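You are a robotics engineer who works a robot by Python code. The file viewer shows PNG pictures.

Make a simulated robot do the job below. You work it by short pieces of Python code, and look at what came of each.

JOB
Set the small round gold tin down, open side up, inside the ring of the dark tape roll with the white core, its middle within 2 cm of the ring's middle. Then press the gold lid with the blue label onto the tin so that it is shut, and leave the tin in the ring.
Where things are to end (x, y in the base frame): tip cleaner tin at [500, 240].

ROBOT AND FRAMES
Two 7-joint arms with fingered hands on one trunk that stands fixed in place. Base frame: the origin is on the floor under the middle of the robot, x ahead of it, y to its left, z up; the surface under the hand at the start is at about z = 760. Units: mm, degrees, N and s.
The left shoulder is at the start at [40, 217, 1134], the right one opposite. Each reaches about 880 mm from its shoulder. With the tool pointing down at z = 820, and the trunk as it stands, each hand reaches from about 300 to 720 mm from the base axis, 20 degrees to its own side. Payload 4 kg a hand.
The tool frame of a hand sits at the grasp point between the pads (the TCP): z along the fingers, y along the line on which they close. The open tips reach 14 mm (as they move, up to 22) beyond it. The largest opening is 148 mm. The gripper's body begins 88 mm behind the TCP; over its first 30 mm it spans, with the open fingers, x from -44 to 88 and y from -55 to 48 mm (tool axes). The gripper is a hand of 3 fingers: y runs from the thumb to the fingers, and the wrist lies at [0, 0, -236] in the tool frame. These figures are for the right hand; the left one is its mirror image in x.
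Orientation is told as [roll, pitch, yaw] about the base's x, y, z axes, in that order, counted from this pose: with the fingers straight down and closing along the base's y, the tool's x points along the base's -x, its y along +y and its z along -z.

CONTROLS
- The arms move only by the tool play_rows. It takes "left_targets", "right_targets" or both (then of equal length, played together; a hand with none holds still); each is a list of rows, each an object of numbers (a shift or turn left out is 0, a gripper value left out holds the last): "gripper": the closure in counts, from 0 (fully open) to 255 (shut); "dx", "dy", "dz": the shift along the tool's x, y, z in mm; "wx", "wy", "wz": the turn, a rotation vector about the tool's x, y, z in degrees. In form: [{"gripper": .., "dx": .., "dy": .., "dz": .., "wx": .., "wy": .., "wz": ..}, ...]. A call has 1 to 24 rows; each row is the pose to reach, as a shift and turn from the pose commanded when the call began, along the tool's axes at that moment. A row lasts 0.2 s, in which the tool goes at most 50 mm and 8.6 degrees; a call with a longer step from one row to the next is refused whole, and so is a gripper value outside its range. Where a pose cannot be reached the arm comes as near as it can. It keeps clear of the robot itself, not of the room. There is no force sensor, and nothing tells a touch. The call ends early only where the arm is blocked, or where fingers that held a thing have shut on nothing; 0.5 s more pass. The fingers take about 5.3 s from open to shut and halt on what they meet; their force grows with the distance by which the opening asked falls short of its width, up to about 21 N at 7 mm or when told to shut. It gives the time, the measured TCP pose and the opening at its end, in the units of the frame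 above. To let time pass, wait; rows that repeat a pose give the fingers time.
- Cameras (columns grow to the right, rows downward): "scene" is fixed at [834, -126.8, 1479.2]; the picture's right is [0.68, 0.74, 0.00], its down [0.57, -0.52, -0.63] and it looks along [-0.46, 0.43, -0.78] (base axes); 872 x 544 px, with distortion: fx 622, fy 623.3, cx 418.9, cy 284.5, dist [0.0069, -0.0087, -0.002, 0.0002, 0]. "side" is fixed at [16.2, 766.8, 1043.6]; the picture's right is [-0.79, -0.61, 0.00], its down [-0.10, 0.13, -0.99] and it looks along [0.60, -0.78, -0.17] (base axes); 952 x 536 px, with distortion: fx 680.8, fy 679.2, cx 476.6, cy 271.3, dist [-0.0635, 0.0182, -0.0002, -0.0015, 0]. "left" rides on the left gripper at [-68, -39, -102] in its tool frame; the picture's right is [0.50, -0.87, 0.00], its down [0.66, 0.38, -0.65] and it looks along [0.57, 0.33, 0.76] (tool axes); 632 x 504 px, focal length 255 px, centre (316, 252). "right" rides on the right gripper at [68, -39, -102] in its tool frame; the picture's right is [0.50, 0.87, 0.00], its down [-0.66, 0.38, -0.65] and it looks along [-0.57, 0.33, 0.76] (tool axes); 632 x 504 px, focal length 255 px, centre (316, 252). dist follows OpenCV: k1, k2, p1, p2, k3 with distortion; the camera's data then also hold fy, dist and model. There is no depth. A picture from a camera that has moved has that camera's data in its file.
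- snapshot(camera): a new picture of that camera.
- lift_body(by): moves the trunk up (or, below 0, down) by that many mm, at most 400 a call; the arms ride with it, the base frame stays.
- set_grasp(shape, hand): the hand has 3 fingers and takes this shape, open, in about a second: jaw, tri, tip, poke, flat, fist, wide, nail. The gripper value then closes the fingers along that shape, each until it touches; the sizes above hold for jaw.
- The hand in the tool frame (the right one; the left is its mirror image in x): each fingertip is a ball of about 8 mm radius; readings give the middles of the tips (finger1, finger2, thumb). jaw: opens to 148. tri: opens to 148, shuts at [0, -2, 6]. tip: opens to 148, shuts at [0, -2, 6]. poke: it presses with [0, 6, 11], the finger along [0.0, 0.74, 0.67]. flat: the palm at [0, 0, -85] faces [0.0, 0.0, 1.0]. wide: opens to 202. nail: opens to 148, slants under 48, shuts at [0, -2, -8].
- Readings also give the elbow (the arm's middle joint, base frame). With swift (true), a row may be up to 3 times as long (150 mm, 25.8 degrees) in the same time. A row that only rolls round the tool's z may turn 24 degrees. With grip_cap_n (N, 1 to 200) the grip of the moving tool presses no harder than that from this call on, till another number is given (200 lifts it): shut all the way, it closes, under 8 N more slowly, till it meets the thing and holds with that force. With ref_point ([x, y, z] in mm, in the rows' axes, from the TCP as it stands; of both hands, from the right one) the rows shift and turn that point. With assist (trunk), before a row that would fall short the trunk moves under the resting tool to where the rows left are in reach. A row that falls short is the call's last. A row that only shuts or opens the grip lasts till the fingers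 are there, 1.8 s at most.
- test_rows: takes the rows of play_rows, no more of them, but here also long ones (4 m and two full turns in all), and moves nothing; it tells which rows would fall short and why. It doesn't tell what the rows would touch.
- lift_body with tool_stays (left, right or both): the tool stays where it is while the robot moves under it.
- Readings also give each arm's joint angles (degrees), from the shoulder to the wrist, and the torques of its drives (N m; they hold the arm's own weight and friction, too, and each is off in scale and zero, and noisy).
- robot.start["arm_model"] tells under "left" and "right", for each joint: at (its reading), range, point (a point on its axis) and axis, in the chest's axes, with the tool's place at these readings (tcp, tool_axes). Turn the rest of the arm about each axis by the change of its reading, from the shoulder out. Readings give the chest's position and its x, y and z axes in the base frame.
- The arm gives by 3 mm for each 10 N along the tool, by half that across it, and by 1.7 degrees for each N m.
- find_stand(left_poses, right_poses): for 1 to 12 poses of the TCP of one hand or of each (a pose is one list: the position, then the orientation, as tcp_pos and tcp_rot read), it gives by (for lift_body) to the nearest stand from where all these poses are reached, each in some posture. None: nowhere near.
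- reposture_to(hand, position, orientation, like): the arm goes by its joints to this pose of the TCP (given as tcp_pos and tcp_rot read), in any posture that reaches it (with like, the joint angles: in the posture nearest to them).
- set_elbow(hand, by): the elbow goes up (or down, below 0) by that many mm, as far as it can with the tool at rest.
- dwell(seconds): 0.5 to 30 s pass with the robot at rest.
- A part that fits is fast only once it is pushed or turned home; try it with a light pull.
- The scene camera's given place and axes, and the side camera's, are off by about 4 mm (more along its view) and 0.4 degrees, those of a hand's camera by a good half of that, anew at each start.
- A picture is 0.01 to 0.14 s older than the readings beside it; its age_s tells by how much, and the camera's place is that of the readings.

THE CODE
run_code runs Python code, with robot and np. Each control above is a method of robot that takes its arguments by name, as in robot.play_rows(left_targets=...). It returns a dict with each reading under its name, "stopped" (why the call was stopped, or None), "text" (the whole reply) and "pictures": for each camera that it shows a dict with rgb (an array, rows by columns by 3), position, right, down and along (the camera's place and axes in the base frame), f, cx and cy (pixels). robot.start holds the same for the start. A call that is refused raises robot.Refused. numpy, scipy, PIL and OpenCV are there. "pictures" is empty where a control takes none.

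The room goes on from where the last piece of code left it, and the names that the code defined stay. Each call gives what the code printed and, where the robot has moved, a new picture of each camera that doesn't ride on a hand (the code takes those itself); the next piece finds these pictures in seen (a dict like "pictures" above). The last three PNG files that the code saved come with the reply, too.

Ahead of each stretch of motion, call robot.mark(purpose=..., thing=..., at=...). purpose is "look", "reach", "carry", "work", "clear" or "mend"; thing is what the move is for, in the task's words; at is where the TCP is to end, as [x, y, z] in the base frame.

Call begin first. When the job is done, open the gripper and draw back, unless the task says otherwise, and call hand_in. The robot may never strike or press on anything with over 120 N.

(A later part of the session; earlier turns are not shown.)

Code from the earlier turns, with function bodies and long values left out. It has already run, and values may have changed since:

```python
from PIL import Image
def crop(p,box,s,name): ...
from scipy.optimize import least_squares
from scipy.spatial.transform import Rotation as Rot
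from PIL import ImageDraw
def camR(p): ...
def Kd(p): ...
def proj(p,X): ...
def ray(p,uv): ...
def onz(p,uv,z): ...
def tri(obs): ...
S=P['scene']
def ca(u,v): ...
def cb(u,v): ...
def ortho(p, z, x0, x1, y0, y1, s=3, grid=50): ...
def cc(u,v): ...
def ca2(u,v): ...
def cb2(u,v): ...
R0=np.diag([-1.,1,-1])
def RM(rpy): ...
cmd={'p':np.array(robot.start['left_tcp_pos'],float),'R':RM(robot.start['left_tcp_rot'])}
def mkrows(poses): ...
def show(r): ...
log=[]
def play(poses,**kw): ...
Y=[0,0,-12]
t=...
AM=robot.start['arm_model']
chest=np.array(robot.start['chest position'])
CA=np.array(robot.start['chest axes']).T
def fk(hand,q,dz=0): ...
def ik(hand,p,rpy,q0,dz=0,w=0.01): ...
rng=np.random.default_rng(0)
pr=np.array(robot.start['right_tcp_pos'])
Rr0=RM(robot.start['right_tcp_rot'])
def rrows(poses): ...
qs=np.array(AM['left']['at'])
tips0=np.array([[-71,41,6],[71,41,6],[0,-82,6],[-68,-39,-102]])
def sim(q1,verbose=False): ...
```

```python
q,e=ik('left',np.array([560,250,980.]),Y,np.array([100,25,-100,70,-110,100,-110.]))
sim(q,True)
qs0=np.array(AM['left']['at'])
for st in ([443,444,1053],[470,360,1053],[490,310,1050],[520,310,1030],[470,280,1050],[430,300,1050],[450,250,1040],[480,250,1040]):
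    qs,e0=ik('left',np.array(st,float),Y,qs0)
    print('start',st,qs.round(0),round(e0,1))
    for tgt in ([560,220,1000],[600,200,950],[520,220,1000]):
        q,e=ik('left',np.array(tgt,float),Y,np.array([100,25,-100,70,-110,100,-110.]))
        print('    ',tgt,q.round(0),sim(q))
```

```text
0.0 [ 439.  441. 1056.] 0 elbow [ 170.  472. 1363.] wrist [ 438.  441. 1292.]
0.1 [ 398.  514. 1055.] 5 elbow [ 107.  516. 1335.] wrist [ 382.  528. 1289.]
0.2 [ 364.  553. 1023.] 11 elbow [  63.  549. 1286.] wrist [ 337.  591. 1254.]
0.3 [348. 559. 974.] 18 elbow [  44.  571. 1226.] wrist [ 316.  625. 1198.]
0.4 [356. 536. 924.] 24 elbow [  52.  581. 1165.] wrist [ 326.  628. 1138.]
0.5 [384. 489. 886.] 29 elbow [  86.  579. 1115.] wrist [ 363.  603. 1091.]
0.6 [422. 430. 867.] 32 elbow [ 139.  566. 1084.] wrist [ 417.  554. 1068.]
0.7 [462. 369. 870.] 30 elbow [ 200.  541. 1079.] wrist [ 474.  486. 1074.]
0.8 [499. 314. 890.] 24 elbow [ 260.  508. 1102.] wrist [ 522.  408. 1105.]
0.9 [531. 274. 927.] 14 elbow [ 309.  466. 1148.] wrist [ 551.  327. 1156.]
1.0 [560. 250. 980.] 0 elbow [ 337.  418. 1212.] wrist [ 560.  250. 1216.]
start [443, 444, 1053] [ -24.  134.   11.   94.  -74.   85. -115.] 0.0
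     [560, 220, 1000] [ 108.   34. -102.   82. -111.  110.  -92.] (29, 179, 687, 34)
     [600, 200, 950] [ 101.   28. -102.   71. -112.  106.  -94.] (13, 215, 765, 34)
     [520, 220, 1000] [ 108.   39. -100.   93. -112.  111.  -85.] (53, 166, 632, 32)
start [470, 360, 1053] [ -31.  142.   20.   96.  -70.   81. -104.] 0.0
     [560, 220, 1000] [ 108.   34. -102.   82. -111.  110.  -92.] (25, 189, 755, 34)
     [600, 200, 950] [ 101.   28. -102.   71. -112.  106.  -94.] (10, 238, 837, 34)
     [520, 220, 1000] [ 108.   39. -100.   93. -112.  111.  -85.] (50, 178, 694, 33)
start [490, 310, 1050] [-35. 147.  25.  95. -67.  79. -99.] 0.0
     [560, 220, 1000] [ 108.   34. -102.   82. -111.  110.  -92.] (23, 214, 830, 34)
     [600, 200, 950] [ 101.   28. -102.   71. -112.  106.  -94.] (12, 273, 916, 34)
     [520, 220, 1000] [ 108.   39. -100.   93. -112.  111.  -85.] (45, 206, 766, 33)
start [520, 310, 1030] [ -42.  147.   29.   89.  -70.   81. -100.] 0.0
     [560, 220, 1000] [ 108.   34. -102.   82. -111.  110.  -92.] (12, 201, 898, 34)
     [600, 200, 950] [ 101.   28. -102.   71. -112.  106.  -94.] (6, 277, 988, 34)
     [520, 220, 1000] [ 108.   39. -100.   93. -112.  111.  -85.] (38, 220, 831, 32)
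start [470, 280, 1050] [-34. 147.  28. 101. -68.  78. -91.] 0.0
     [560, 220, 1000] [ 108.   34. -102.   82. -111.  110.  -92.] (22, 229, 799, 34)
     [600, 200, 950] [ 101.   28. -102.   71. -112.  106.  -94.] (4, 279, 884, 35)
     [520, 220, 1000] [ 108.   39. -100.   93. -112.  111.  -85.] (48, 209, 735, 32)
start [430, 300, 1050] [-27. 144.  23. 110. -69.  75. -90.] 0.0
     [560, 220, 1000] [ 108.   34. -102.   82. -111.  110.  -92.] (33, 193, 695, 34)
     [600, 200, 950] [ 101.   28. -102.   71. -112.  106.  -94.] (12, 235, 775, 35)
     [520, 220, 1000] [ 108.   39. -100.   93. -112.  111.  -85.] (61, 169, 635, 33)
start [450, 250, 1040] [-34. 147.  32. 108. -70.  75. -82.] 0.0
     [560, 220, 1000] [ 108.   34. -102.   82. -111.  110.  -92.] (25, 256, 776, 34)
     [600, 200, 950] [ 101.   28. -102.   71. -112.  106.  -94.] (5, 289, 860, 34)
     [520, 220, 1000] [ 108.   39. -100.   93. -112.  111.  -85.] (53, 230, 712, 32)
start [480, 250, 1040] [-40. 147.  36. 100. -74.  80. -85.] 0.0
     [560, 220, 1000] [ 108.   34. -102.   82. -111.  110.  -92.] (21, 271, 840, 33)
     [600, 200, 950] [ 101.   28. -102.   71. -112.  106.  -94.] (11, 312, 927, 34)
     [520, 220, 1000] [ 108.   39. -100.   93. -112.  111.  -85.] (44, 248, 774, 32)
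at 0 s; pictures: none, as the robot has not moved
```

```python
qs=qs0.copy()
def body(q):
    p,R,pts=fk('left',q)
    L=[]
    for tp in tips0[:3]:
        b=np.array([tp[0]*.45,tp[1]*.45,-88])
        for s in (0,.33,.66,1): L.append((R@(tp*(1-s)+b*s)+p,14))
    L.append((R@tips0[3]+p,25))
    for z in (-110,-150,-200,-236): L.append((R@[0,0,z]+p,55))
    for s in np.linspace(0,1,6): L.append((pts[3]*s+pts[5]*(1-s),55))
    return p,R,np.array([l[0] for l in L]),np.array([l[1] for l in L])
def clear(X,r):
    c=np.c_[np.full(len(X),552),np.full(len(X),429),np.minimum(X[:,2],992)]
    d1=np.linalg.norm(X-c,axis=1)-r-20
    c[:,2]=np.minimum(X[:,2],950); d1=np.minimum(d1,np.linalg.norm(X-c,axis=1)-r-34)
    def box(lo,hi): return np.linalg.norm(X-np.clip(X,lo,hi),axis=1)-r
    d2=np.minimum(box([433,370,0],[900,900,860]),box([433,-600,0],[900,370,795]))
    return d1.min(),d2.min()
def sim2(q1):
    B=[body(qs+(q1-qs)*s) for s in np.linspace(0,1,21)]
    ps=np.array([b[0] for b in B]);u=ps[-1]-ps[0];u/=np.linalg.norm(u)
    c=np.array([clear(b[2],b[3]) for b in B]).min(0)
    return dict(bottle=round(c[0]),table=round(c[1]),dev=round(np.linalg.norm(np.cross(ps-ps[0],u),axis=1).max()),sink=round(min(ps[0,2],ps[-1,2])-ps[:,2].min()),len=round(np.linalg.norm(np.diff(ps,axis=0),axis=1).sum()))
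for tgt in ([480,200,900],[440,200,920],[480,200,960],[440,220,1000],[480,200,1050],[440,250,1060],[480,230,1120],[480,230,1180]):
    for q0 in ([100,25,-100,70,-110,100,-110],[120,25,-125,70,-90,90,-110],[140,25,-145,70,-70,80,-110]):
        q,e=ik('left',np.array(tgt,float),Y,np.array(q0,float))
        print(tgt,q.round(0),round(e,1),sim2(q))
```

```text
[480, 200, 900] [  96.   42.  -98.  106. -119.  102.  -70.] 0.0 {'bottle': 25, 'table': -14, 'dev': 191, 'sink': 56, 'len': 619}
[480, 200, 900] [ 113.   36. -124.  106.  -99.   79.  -63.] 0.0 {'bottle': 25, 'table': -14, 'dev': 185, 'sink': 61, 'len': 636}
[480, 200, 900] [ 126.   25. -147.  106.  -76.   56.  -64.] 0.0 {'bottle': 26, 'table': -14, 'dev': 179, 'sink': 67, 'len': 701}
[440, 200, 920] [  98.   45.  -96.  116. -119.  105.  -65.] 0.0 {'bottle': 48, 'table': -14, 'dev': 178, 'sink': 52, 'len': 575}
[440, 200, 920] [ 116.   40. -123.  116. -101.   81.  -57.] 0.0 {'bottle': 41, 'table': -14, 'dev': 171, 'sink': 56, 'len': 595}
[440, 200, 920] [ 131.   28. -147.  116.  -79.   56.  -58.] 0.0 {'bottle': 36, 'table': -14, 'dev': 165, 'sink': 63, 'len': 671}
[480, 200, 960] [ 103.   41.  -97.  105. -115.  108.  -73.] 0.0 {'bottle': 26, 'table': -14, 'dev': 171, 'sink': 77, 'len': 597}
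[480, 200, 960] [ 120.   36. -124.  105.  -93.   84.  -68.] 0.0 {'bottle': 23, 'table': -14, 'dev': 167, 'sink': 83, 'len': 619}
[480, 200, 960] [ 133.   25. -147.  105.  -70.   62.  -72.] 0.0 {'bottle': 20, 'table': -14, 'dev': 165, 'sink': 91, 'len': 684}
[440, 220, 1000] [ 109.   47.  -96.  113. -112.  112.  -73.] 0.0 {'bottle': 56, 'table': 10, 'dev': 153, 'sink': 81, 'len': 537}
[440, 220, 1000] [ 128.   42. -124.  113.  -92.   88.  -68.] 0.0 {'bottle': 50, 'table': 0, 'dev': 149, 'sink': 88, 'len': 568}
[440, 220, 1000] [ 142.   30. -147.  113.  -71.   67.  -72.] 0.0 {'bottle': 41, 'table': -13, 'dev': 148, 'sink': 98, 'len': 639}
[480, 200, 1050] [ 114.   39.  -98.  100. -109.  116.  -81.] 0.0 {'bottle': 31, 'table': 18, 'dev': 138, 'sink': 121, 'len': 589}
[480, 200, 1050] [ 131.   34. -123.  100.  -87.   94.  -78.] 0.0 {'bottle': 26, 'table': 7, 'dev': 141, 'sink': 128, 'len': 615}
[480, 200, 1050] [ 142.   24. -146.  100.  -64.   75.  -83.] 0.0 {'bottle': 25, 'table': -7, 'dev': 150, 'sink': 139, 'len': 673}
[440, 250, 1060] [ 118.   49.  -98.  108. -109.  119.  -83.] 0.0 {'bottle': 51, 'table': 43, 'dev': 132, 'sink': 105, 'len': 522}
[440, 250, 1060] [ 136.   44. -126.  108.  -89.   97.  -80.] 0.0 {'bottle': 52, 'table': 29, 'dev': 133, 'sink': 116, 'len': 560}
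[440, 250, 1060] [ 148.   34. -147.  108.  -70.   79.  -83.] 0.0 {'bottle': 49, 'table': 13, 'dev': 140, 'sink': 130, 'len': 623}
[480, 230, 1120] [ 124.   40. -101.   92. -107.  124.  -93.] 0.0 {'bottle': 18, 'table': 45, 'dev': 111, 'sink': 101, 'len': 595}
[480, 230, 1120] [ 138.   35. -126.   92.  -85.  104.  -91.] 0.0 {'bottle': 26, 'table': 31, 'dev': 128, 'sink': 112, 'len': 626}
[480, 230, 1120] [ 149.   26. -147.   92.  -64.   88.  -96.] 0.0 {'bottle': 26, 'table': 13, 'dev': 153, 'sink': 127, 'len': 681}
[480, 230, 1180] [ 131.   36. -105.   84. -106.  131. -102.] 0.0 {'bottle': 9, 'table': 57, 'dev': 97, 'sink': 89, 'len': 635}
[480, 230, 1180] [ 143.   31. -127.   84.  -84.  113. -101.] 0.0 {'bottle': 16, 'table': 42, 'dev': 125, 'sink': 100, 'len': 663}
[480, 230, 1180] [ 152.   23. -147.   84.  -64.  100. -105.] 0.0 {'bottle': 24, 'table': 22, 'dev': 160, 'sink': 117, 'len': 712}
at 0 s; pictures: none, as the robot has not moved
```

```python
import itertools
res=[]
for x,y,z in itertools.product([340,380,420,460],[200,250,300],[920,960,1000,1040]):
    for q0 in ([60,40,-45,100,-150,140,-100],[80,40,-70,100,-135,120,-90],[100,45,-95,110,-120,105,-70]):
        q,e=ik('left',np.array([x,y,z],float),Y,np.array(q0,float))
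        if e>1: continue
        s=sim2(q); tot=s['len']+np.linalg.norm(np.array([x,y,z])-[640,182,840])
        res.append((tot,[x,y,z],q.round(0),s))
for r in sorted(res,key=lambda r:r[0]):
    s=r[3]
    if s['sink']<48 and s['dev']<195 and s['bottle']>35 and s['table']>20: print(round(r[0]),*r[1:],fk('left',r[2])[2][3].round(0))
```

```text
748 [380, 300, 960] [  84.   63.  -69.  126. -131.  131.  -86.] {'bottle': 56, 'table': 36, 'dev': 163, 'sink': 35, 'len': 438} [ 232.  529. 1125.]
751 [340, 300, 960] [  82.   66.  -66.  134. -128.  131.  -81.] {'bottle': 56, 'table': 58, 'dev': 148, 'sink': 26, 'len': 407} [ 214.  539. 1122.]
752 [380, 300, 960] [  70.   58.  -50.  126. -149.  152. -101.] {'bottle': 56, 'table': 39, 'dev': 170, 'sink': 34, 'len': 442} [ 248.  514. 1080.]
752 [340, 300, 960] [  66.   61.  -45.  134. -146.  153.  -96.] {'bottle': 56, 'table': 61, 'dev': 154, 'sink': 25, 'len': 408} [ 228.  525. 1074.]
755 [340, 300, 1000] [  89.   65.  -66.  132. -126.  137.  -85.] {'bottle': 56, 'table': 81, 'dev': 145, 'sink': 39, 'len': 395} [ 220.  536. 1143.]
756 [420, 300, 960] [  73.   55.  -54.  117. -151.  150. -105.] {'bottle': 49, 'table': 21, 'dev': 179, 'sink': 44, 'len': 479} [ 265.  501. 1084.]
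757 [340, 300, 920] [  57.   61.  -43.  135. -149.  148.  -94.] {'bottle': 56, 'table': 35, 'dev': 157, 'sink': 15, 'len': 425} [ 216.  526. 1047.]
759 [340, 300, 1000] [  76.   61.  -48.  132. -144.  158.  -99.] {'bottle': 56, 'table': 85, 'dev': 152, 'sink': 38, 'len': 399} [ 236.  525. 1106.]
760 [340, 300, 920] [  76.   67.  -67.  135. -131.  125.  -79.] {'bottle': 56, 'table': 34, 'dev': 154, 'sink': 17, 'len': 428} [ 207.  542. 1105.]
766 [380, 250, 960] [  84.   55.  -68.  128. -132.  133.  -78.] {'bottle': 56, 'table': 26, 'dev': 163, 'sink': 44, 'len': 472} [ 273.  499. 1121.]
768 [380, 300, 960] [ 105.   64.  -96.  126. -117.  112.  -77.] {'bottle': 56, 'table': 26, 'dev': 164, 'sink': 43, 'len': 458} [ 222.  531. 1180.]
772 [340, 250, 960] [  82.   57.  -65.  136. -130.  134.  -72.] {'bottle': 56, 'table': 52, 'dev': 152, 'sink': 35, 'len': 442} [ 262.  508. 1116.]
773 [340, 250, 1000] [  88.   56.  -64.  134. -126.  139.  -74.] {'bottle': 56, 'table': 70, 'dev': 144, 'sink': 47, 'len': 426} [ 268.  504. 1140.]
775 [340, 300, 960] [ 106.   68.  -95.  134. -116.  113.  -73.] {'bottle': 56, 'table': 49, 'dev': 153, 'sink': 33, 'len': 431} [ 200.  544. 1177.]
777 [340, 300, 1000] [ 111.   67.  -93.  132. -113.  119.  -76.] {'bottle': 56, 'table': 70, 'dev': 147, 'sink': 46, 'len': 417} [ 200.  541. 1194.]
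780 [380, 250, 960] [  72.   51.  -53.  128. -151.  155.  -93.] {'bottle': 56, 'table': 27, 'dev': 176, 'sink': 46, 'len': 486} [ 283.  485. 1075.]
783 [340, 250, 920] [  76.   57.  -67.  137. -134.  129.  -70.] {'bottle': 56, 'table': 39, 'dev': 160, 'sink': 26, 'len': 465} [ 259.  507. 1092.]
784 [340, 250, 960] [ 104.   59.  -92.  136. -115.  111.  -61.] {'bottle': 56, 'table': 44, 'dev': 149, 'sink': 37, 'len': 454} [ 249.  514. 1185.]
785 [340, 300, 920] [ 100.   68.  -97.  135. -120.  108.  -70.] {'bottle': 56, 'table': 29, 'dev': 160, 'sink': 24, 'len': 453} [ 203.  544. 1159.]
786 [340, 250, 960] [  70.   52.  -49.  136. -149.  157.  -89.] {'bottle': 56, 'table': 52, 'dev': 164, 'sink': 37, 'len': 456} [ 276.  490. 1070.]
795 [340, 250, 920] [  62.   52.  -48.  137. -153.  153.  -87.] {'bottle': 56, 'table': 38, 'dev': 171, 'sink': 27, 'len': 477} [ 264.  490. 1038.]
795 [340, 250, 920] [  98.   59.  -95.  137. -120.  107.  -58.] {'bottle': 56, 'table': 36, 'dev': 159, 'sink': 29, 'len': 477} [ 253.  514. 1161.]
809 [340, 200, 960] [  82.   47.  -65.  136. -132.  137.  -64.] {'bottle': 56, 'table': 48, 'dev': 156, 'sink': 45, 'len': 485} [ 309.  465. 1109.]
809 [340, 200, 960] [ 101.   50.  -90.  136. -114.  111.  -51.] {'bottle': 56, 'table': 38, 'dev': 146, 'sink': 42, 'len': 485} [ 294.  477. 1184.]
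820 [340, 200, 920] [  96.   50.  -92.  137. -120.  108.  -49.] {'bottle': 56, 'table': 40, 'dev': 158, 'sink': 34, 'len': 509} [ 297.  477. 1160.]
821 [340, 200, 920] [  76.   47.  -67.  137. -136.  133.  -63.] {'bottle': 56, 'table': 49, 'dev': 167, 'sink': 36, 'len': 510} [ 305.  464. 1081.]
841 [340, 200, 920] [  65.   43.  -53.  137. -156.  157.  -81.] {'bottle': 56, 'table': 47, 'dev': 183, 'sink': 40, 'len': 530} [ 305.  448. 1031.]
at 0 s; pictures: none, as the robot has not moved
```

```python
tgt=[350,295,985]
q,e=ik('left',np.array(tgt,float),Y,np.array([90,64,-70,130,-125,132,-84.]))
print(q.round(0),e,sim2(q))
robot.mark(purpose='reach',thing='small round gold tin',at=[640,182,780])
r=robot.reposture_to(hand='left',position=tgt,orientation=Y,like=[float(v) for v in q])
print(r['text'])
cmd['p']=np.array(tgt,float);cmd['R']=RM(Y)
V=[]
def snap(name=None,s=2):
    r=robot.snapshot(camera='left');p=r['pictures']['left'];p['tcp']=cmd['p'].copy();p['R']=cmd['R'].copy();V.append(p)
    if name: crop(p,(0,0,632,504),s,name)
    return p
snap('a.png')
t=robot.test_rows(left_targets=mkrows([([560,215,900],Y,None),([640,182,850],Y,None),([640,182,778],Y,None),([498,238,820],Y,None),([498,238,778],Y,None),([647,292,820],Y,None),([647,292,778],Y,None)]))
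print(t['text'])
```

```text
[  90.   64.  -70.  131. -126.  132.  -82.] 0.000125594841813284 {'bottle': 56, 'table': 65, 'dev': 150, 'sink': 38, 'len': 411}
time: 5.4
left_tcp_pos: [349.4, 295.2, 984.5]
left_tcp_rot: [-0.3, 0.0, -11.9]
left_finger_gap: 148.1
left_shape: jaw
left_fingertips: [[-71.3, 40.9, 5.7], [71.1, 41.3, 6.9], [0.3, -81.6, 6.6]]
left_joint angles: [90.9, 64.5, -70.8, 131.8, -124.0, 131.2, -80.6]
left_joint torques: [9.41, -0.2, 7.36, -1.73, 0.33, 0.08, 0.03]
left_elbow: [221.7, 535.0, 1147.7]
right_tcp_pos: [519.0, -62.9, 1017.4]
right_tcp_rot: [0.0, 0.2, 0.1]
right_finger_gap: 148.1
right_shape: jaw
right_fingertips: [[71.5, 40.5, 5.8], [-70.7, 41.3, 6.3], [-0.1, -82.5, 6.4]]
right_joint angles: [106.0, 19.2, -92.7, 86.8, -113.0, 114.4, 119.9]
right_joint torques: [15.34, 1.56, 9.21, -0.68, -0.13, -0.32, 0.37]
right_elbow: [380.1, -307.7, 1232.2]
trunk travel left (down, up): [-305.0, 201.0]
chest position: [5.5, 1.1, 1133.5]
chest axes: [[1.0, 0.0, -0.0043], [0.0, 1.0, -0.0012], [0.0043, 0.0012, 1.0]]
every row is in reach
left fingertips at the last pose, as now bent (base frame): [[725.0, 317.0, 772.0], [586.0, 347.0, 772.0], [630.0, 212.0, 772.0]]
at 5 s; pictures: scene, side, a.png
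```

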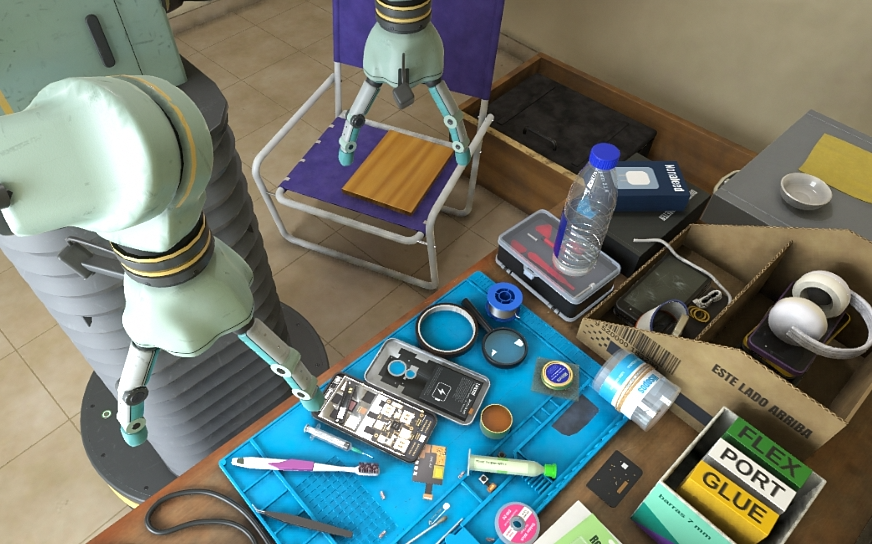

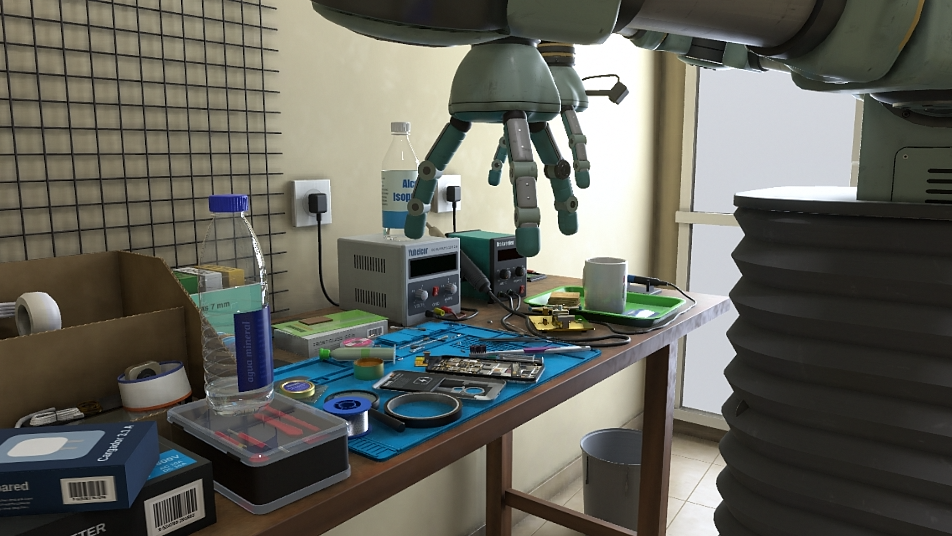

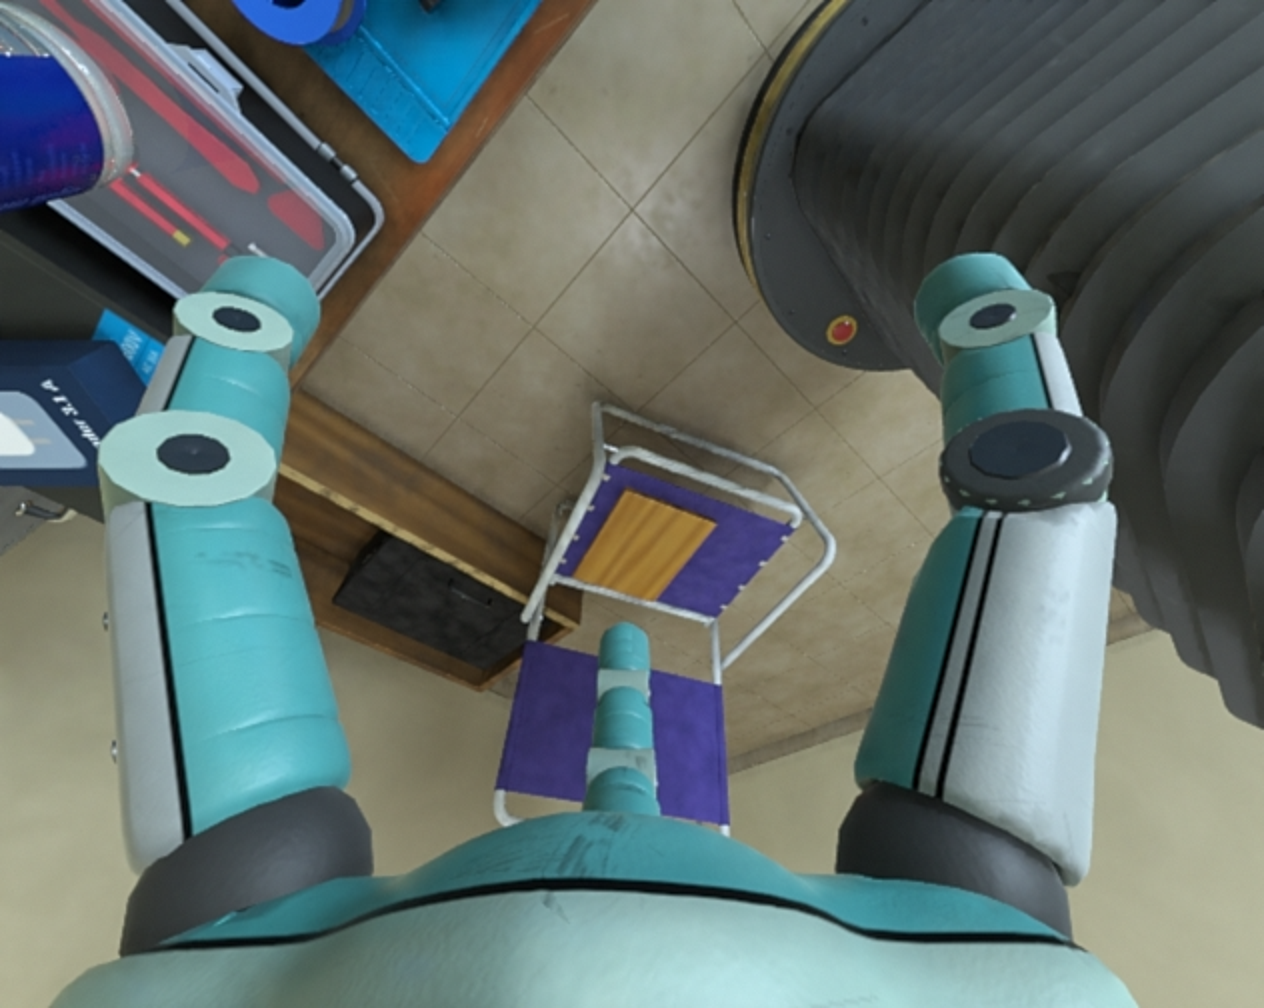

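```python
def line(p0,p1,n,g0=None,g1=None,rpy=None,ease=True):
    out=[]
    for i in range(1,n+1):
        s=i/n; e=(3*s*s-2*s**3) if ease else s
        g=None if g1 is None else (g1 if g0 is None else g0+(g1-g0)*s)
        out.append((np.array(p0,float)*(1-e)+np.array(p1,float)*e,rpy or Y,g))
    return out
r=play(line(cmd['p'],[600,198,865],13,0,118))
snap('a.png')
r=play(line(cmd['p'],[640,182,822],4,118,153))
snap('b.png')
```

```text
cmd [600. 198. 865.]
stopped None
time 8.6
left_tcp_pos [599.0, 198.5, 864.0]
left_tcp_rot [0.1, 0.0, -12.0]
left_finger_gap 74.3
left_fingertips [[-37.6, 21.1, 6.1], [36.3, 22.3, 6.6], [-0.6, -47.3, 5.8]]
left_joint angles [82.4, 28.9, -81.4, 73.2, -135.2, 113.1, -95.6]
left_joint torques [17.0, -0.29, 8.25, 0.15, 0.2, -0.19, -0.01]
left_elbow [372.3, 366.8, 1098.1]
chest position [6.6, 0.4, 1133.9]
cmd [640. 182. 822.]
stopped None
time 10.1
left_tcp_pos [639.7, 181.8, 822.5]
left_tcp_rot [0.1, 0.0, -12.0]
left_finger_gap 55.7
left_fingertips [[-29.2, 16.7, 6.2], [29.8, 18.2, 5.7], [0.5, -35.0, 5.9]]
left_joint angles [79.7, 20.1, -81.9, 55.0, -134.5, 106.6, -101.4]
left_joint torques [17.45, 0.35, 7.18, 1.74, 0.19, -0.22, 0.0]
left_elbow [387.2, 314.4, 1075.4]
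chest position [6.7, 0.2, 1133.9]
at 10 s; pictures: scene, side, a.png, b.png
```

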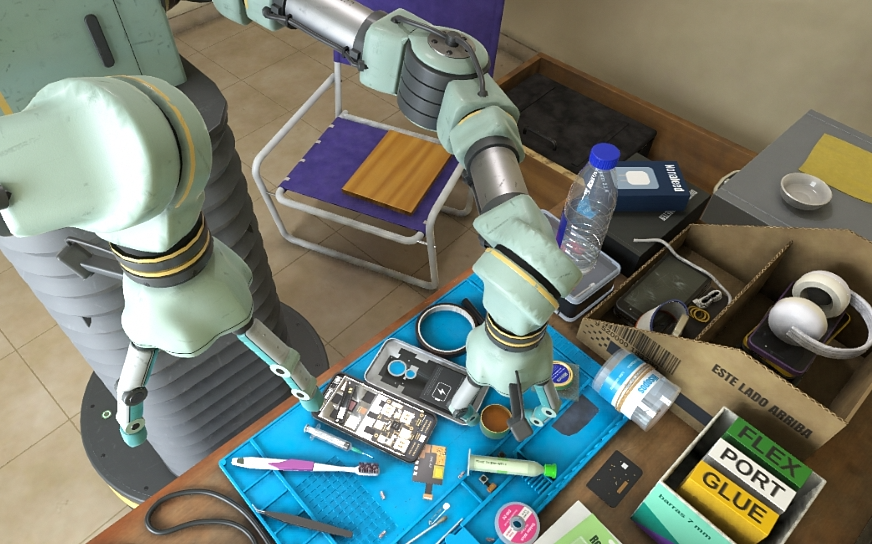

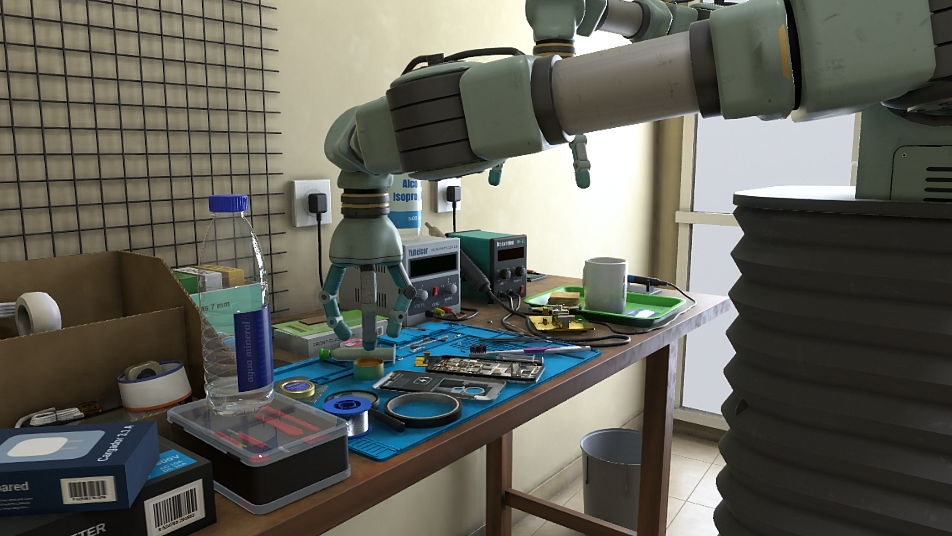

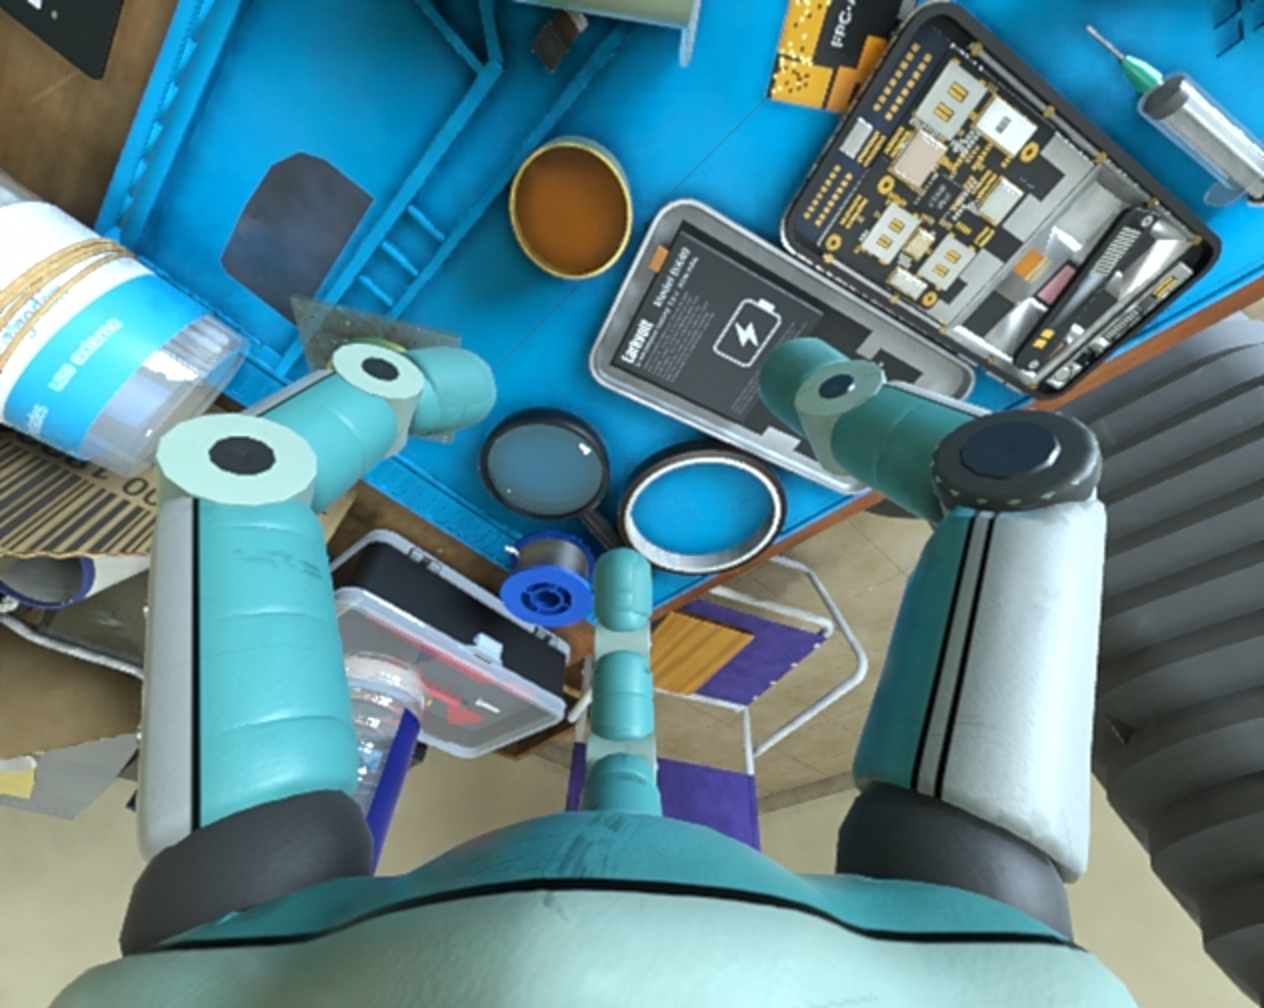

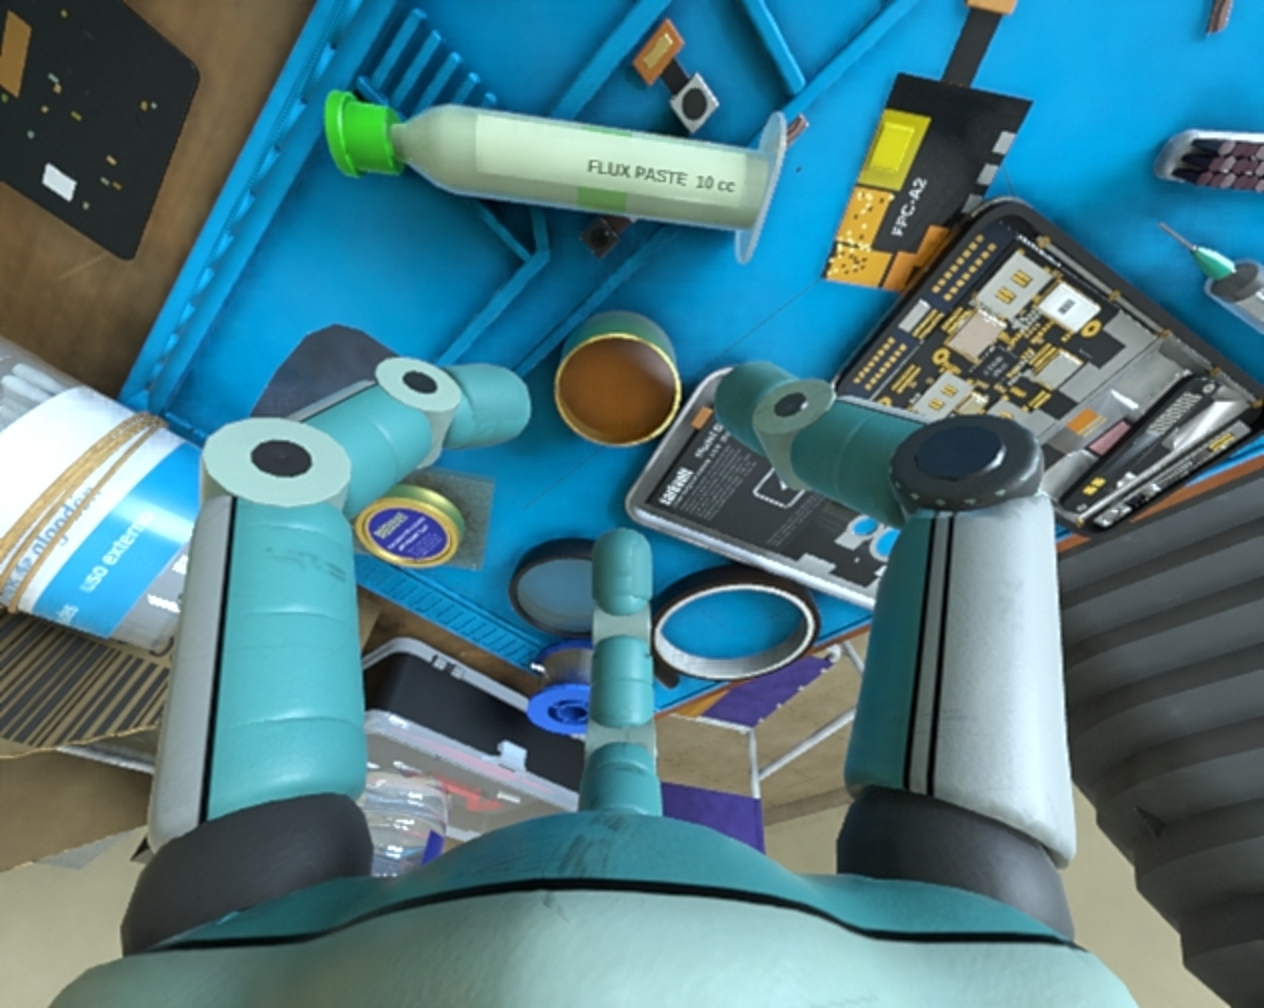

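```python
from scipy.ndimage import map_coordinates, gaussian_filter1d
S1=seen['scene'];D1=seen['side']
def circ(c,r,n=72,a0=0,a1=360,nrm=None):
    a=np.radians(np.linspace(a0,a1,n,endpoint=False));Pn=np.c_[r*np.cos(a),r*np.sin(a),0*a]
    if nrm is not None: Pn=Pn@Rot.from_rotvec([nrm[0],nrm[1],0],degrees=True).as_matrix().T
    return Pn+np.array(c,float)
def trace(p,c,r,w=(0.4,0.6,0),mode='ridge',span=3,n=72,a0=0,a1=360):
    uv=proj(p,circ(c,r,n,a0,a1));uv2=proj(p,circ(c,r,n,a0+.5,a1+.5));t=uv2-uv;t/=np.linalg.norm(t,axis=1)[:,None]
    nn=np.c_[t[:,1],-t[:,0]];c0=proj(p,c)[0];nn*=np.sign(((uv-c0)*nn).sum(1))[:,None]
    img=p['rgb'].astype(float)@np.array(w);s=np.arange(-span,span+.01,.1);out=[]
    for a,b in zip(uv,nn):
        q=a+s[:,None]*b;v=map_coordinates(img,[q[:,1],q[:,0]],order=3,prefilter=False)
        if mode!='ridge': v=np.gradient(v)*(1 if mode=='up' else -1)
        i=np.argmax(v)
        if 0<i<len(s)-1: out.append(q[i])
    return np.array(out)
def cres(p,uv,c,r,nrm=None):
    C=proj(p,circ(c,r,360,nrm=nrm));d=uv[:,None]-C[None];i=np.argmin((d**2).sum(2),1)
    t=C[(i+1)%360]-C[i-1];t/=np.linalg.norm(t,axis=1)[:,None];e=uv-C[i]
    return e[:,0]*t[:,1]-e[:,1]*t[:,0]
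def cfit(obs,c,r,fixz=None,fixr=None):
    def un(x): return [x[0],x[1],x[2] if fixz is None else fixz],(x[3] if fixr is None else fixr)
    s=least_squares(lambda x:np.concatenate([cres(p,uv,*un(x)) for p,uv in obs]),np.r_[c,r].astype(float),loss='soft_l1',f_scale=.3,diff_step=1e-5)
    c,r=un(s.x);return np.array(c),r,np.median(np.abs(s.fun))
def over(p,box,s,circles=(),pts=()):
    im=Image.fromarray(p['rgb']).crop(box);im=im.resize((im.width*s,im.height*s),Image.BICUBIC);d=ImageDraw.Draw(im)
    for C in circles:
        for u,v in (proj(p,C)-box[:2]+.5)*s: d.ellipse([u-1,v-1,u+1,v+1],fill=(255,0,0))
    for Pp in pts:
        for u,v in (np.atleast_2d(Pp)-box[:2]+.5)*s: d.ellipse([u-1,v-1,u+1,v+1],fill=(255,0,255))
    return im
def hcat(ims):
    o=Image.new('RGB',(sum(i.width for i in ims),max(i.height for i in ims)));x=0
    for i in ims:o.paste(i,(x,0));x+=i.width
    return o
h=lambda u,v:np.array([(u+.5)/2-.5,(v+.5)/2-.5])
V1,V2=V[1],V[2]
c,_=tri([(V1,h(571,211)),(V2,h(617,390))]);print(c,_)
tinobs={}
for n,p,c0 in [('V1',V1,c),('V2',V2,c),('S',S,onz(S,ca2(240,616),780)[0])]:
    cc_,r_=c0,19.5
    for it in range(3):
        uv=trace(p,cc_,r_,w=(.6,.6,-.3),span=3 if it==0 else 2);cc_,r_,e=cfit([(p,uv)],cc_,r_,fixz=780)
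    tinobs[n]=uv;print(n,cc_,r_,e)
print('tin',cfit([(V1,tinobs['V1']),(V2,tinobs['V2'])],c,19.5))
ringobs={}
for n,p,u in [('V1',V1,h(703,514)),('V2',V2,h(735,633)),('S',S,ca(234,342))]:
    cc_,r_=onz(p,u,772)[0],39
    for it in range(3):
        uv=trace(p,cc_,r_,w=(1,0,0),mode='down',span=3 if it==0 else 2);cc_,r_,e=cfit([(p,uv)],cc_,r_,fixz=772)
    ringobs[n]=uv;print(n,cc_,r_,e)
print('ring',cfit([(V1,ringobs['V1']),(V2,ringobs['V2'])],cc_,39))
hcat([over(V1,(245,55,325,150),7,pts=[tinobs['V1']]),over(V2,(265,145,355,235),7,pts=[tinobs['V2']])]).save('a.png')
hcat([over(V1,(300,210,405,300),6,pts=[ringobs['V1']]),over(V2,(320,270,420,350),6,pts=[ringobs['V2']])]).save('b.png')
hcat([over(V2,(165,220,260,300),8),over(D1,(310,270,425,395),6)]).save('c.png')
```

```text
[643.19808039 182.92991578 783.81672439] [array([ 0.3, -0.1]), array([-0.3,  0.1])]
V1 [642.23285179 184.7388806  780.        ] 19.15560841815728 0.0976759046691349
V2 [640.63713136 185.03971802 780.        ] 19.13787266385349 0.05022000385471336
S [636.02545445 183.39892964 780.        ] 18.85313414373309 0.09670900939886547
tin (array([642.44199955, 183.60470685, 784.37701054]), np.float64(18.655382433313832), np.float64(0.2781483116681289))
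V1 [498.30587336 238.38296209 772.        ] 40.359800873323714 0.0780767786407531
V2 [497.42422911 238.56384101 772.        ] 40.395401037963275 0.09814513167967802
S [492.90395499 236.91747107 772.        ] 40.031881024635226 0.09664366894942067
ring (array([499.57664211, 237.51666256, 773.61759164]), np.float64(39.99980860814352), np.float64(0.09309199948778728))
at 10 s; pictures: a.png, b.png, c.png
```

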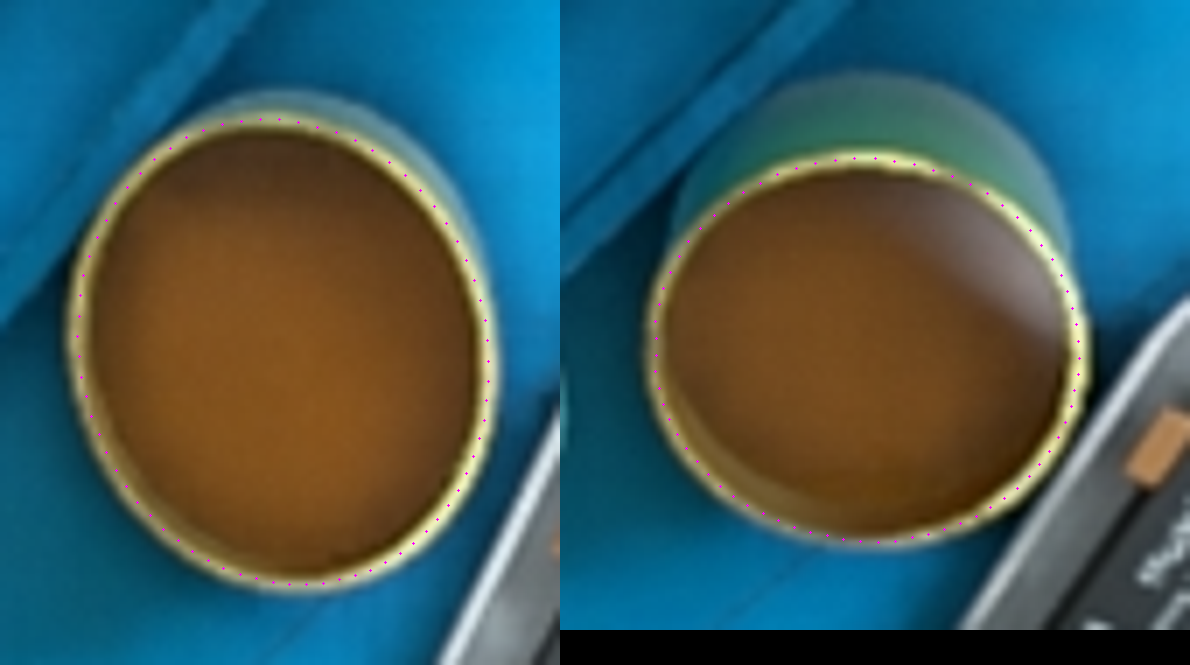

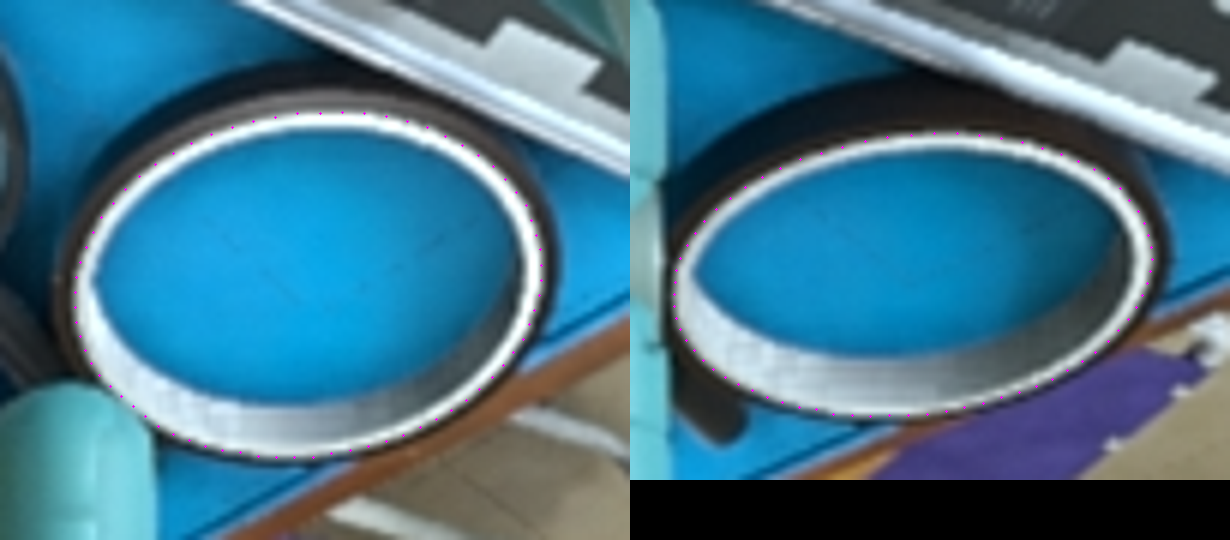

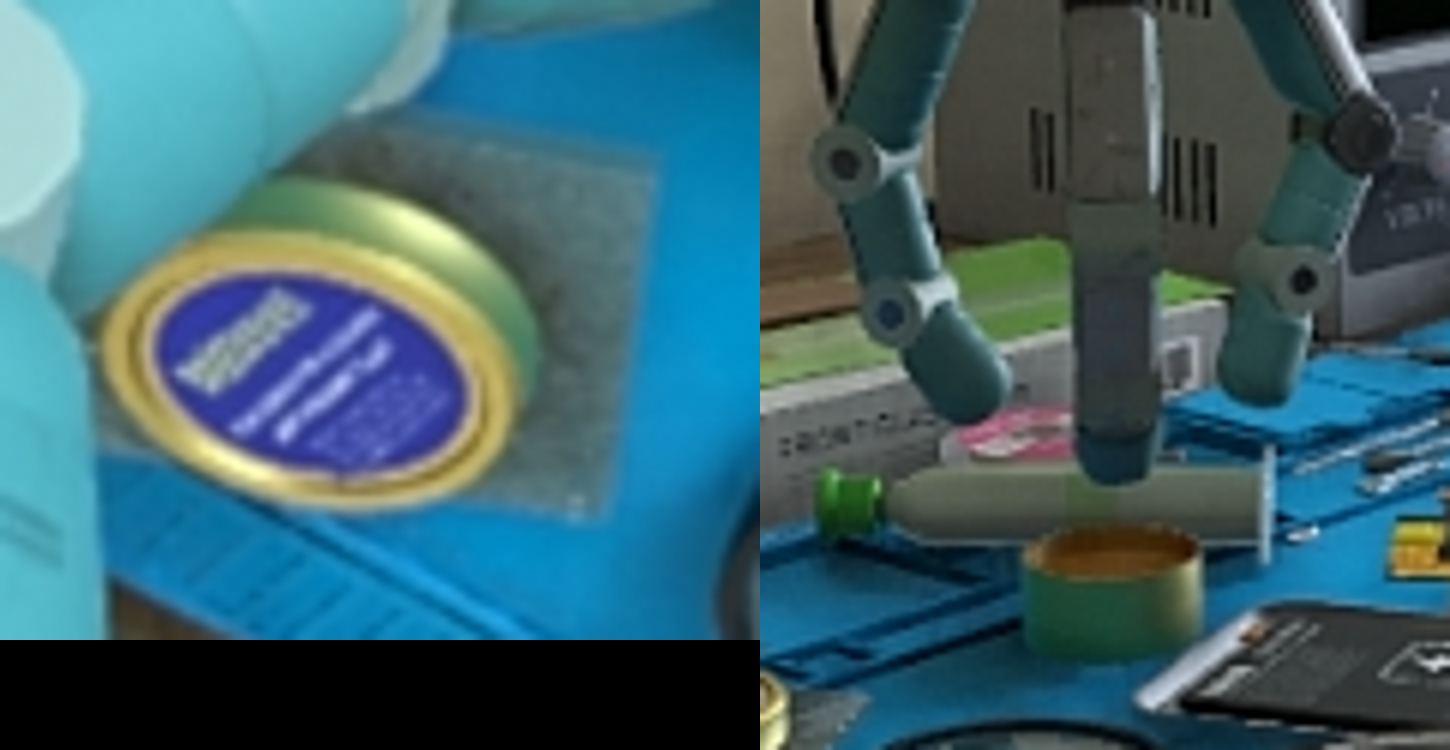

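```python
def tipsW(r): return np.array(r['left_fingertips'])@RM(r['left_tcp_rot']).T+np.array(r['left_tcp_pos'])
def ball(p,c,r=8,n=40):
    d=c-p['position'];d/=np.linalg.norm(d);a=np.cross(d,[0,0,1.]);a/=np.linalg.norm(a);b=np.cross(d,a);t=np.linspace(0,2*np.pi,n)
    return c+r*(np.outer(np.cos(t),a)+np.outer(np.sin(t),b))
r1,r2=log[0][1],log[1][1]
for p,r in ((V1,r1),(V2,r2)):
    Rt=RM(r['left_tcp_rot']);print(Rt.T@(p['position']-r['left_tcp_pos']),(camR(p)@Rt).round(4))
over(V2,(180,160,440,330),5,[ball(V2,c) for c in tipsW(r2)]).save('a.png')
hcat([over(D1,(320,300,415,390),8,[ball(D1,c,n=20) for c in tipsW(r2)]+[circ([642.4,183.6,783],19.3,30)]),over(S1,(440,370,570,445),6,[ball(S1,c,n=20) for c in tipsW(r2)]+[circ([642.4,183.6,783],19.3,30)])]).save('b.png')
over(V[0],(70,110,550,350),3,[ball(V[0],c) for c in tipsW({'left_fingertips':robot.start['left_fingertips'],'left_tcp_rot':[-0.3,0,-11.9],'left_tcp_pos':[349.4,295.2,984.5]})]).save('c.png')
```

```text
[ -67.44378609  -40.07526942 -104.37010347] [[ 0.4993 -0.8664 -0.003 ]
 [ 0.6555  0.38   -0.6526]
 [ 0.5665  0.3239  0.7577]]
[ -66.38247381  -39.89541301 -102.36978651] [[ 0.4999 -0.8661 -0.0032]
 [ 0.6543  0.3801 -0.6538]
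 [ 0.5675  0.3247  0.7567]]
at 10 s; pictures: a.png, b.png, c.png
```

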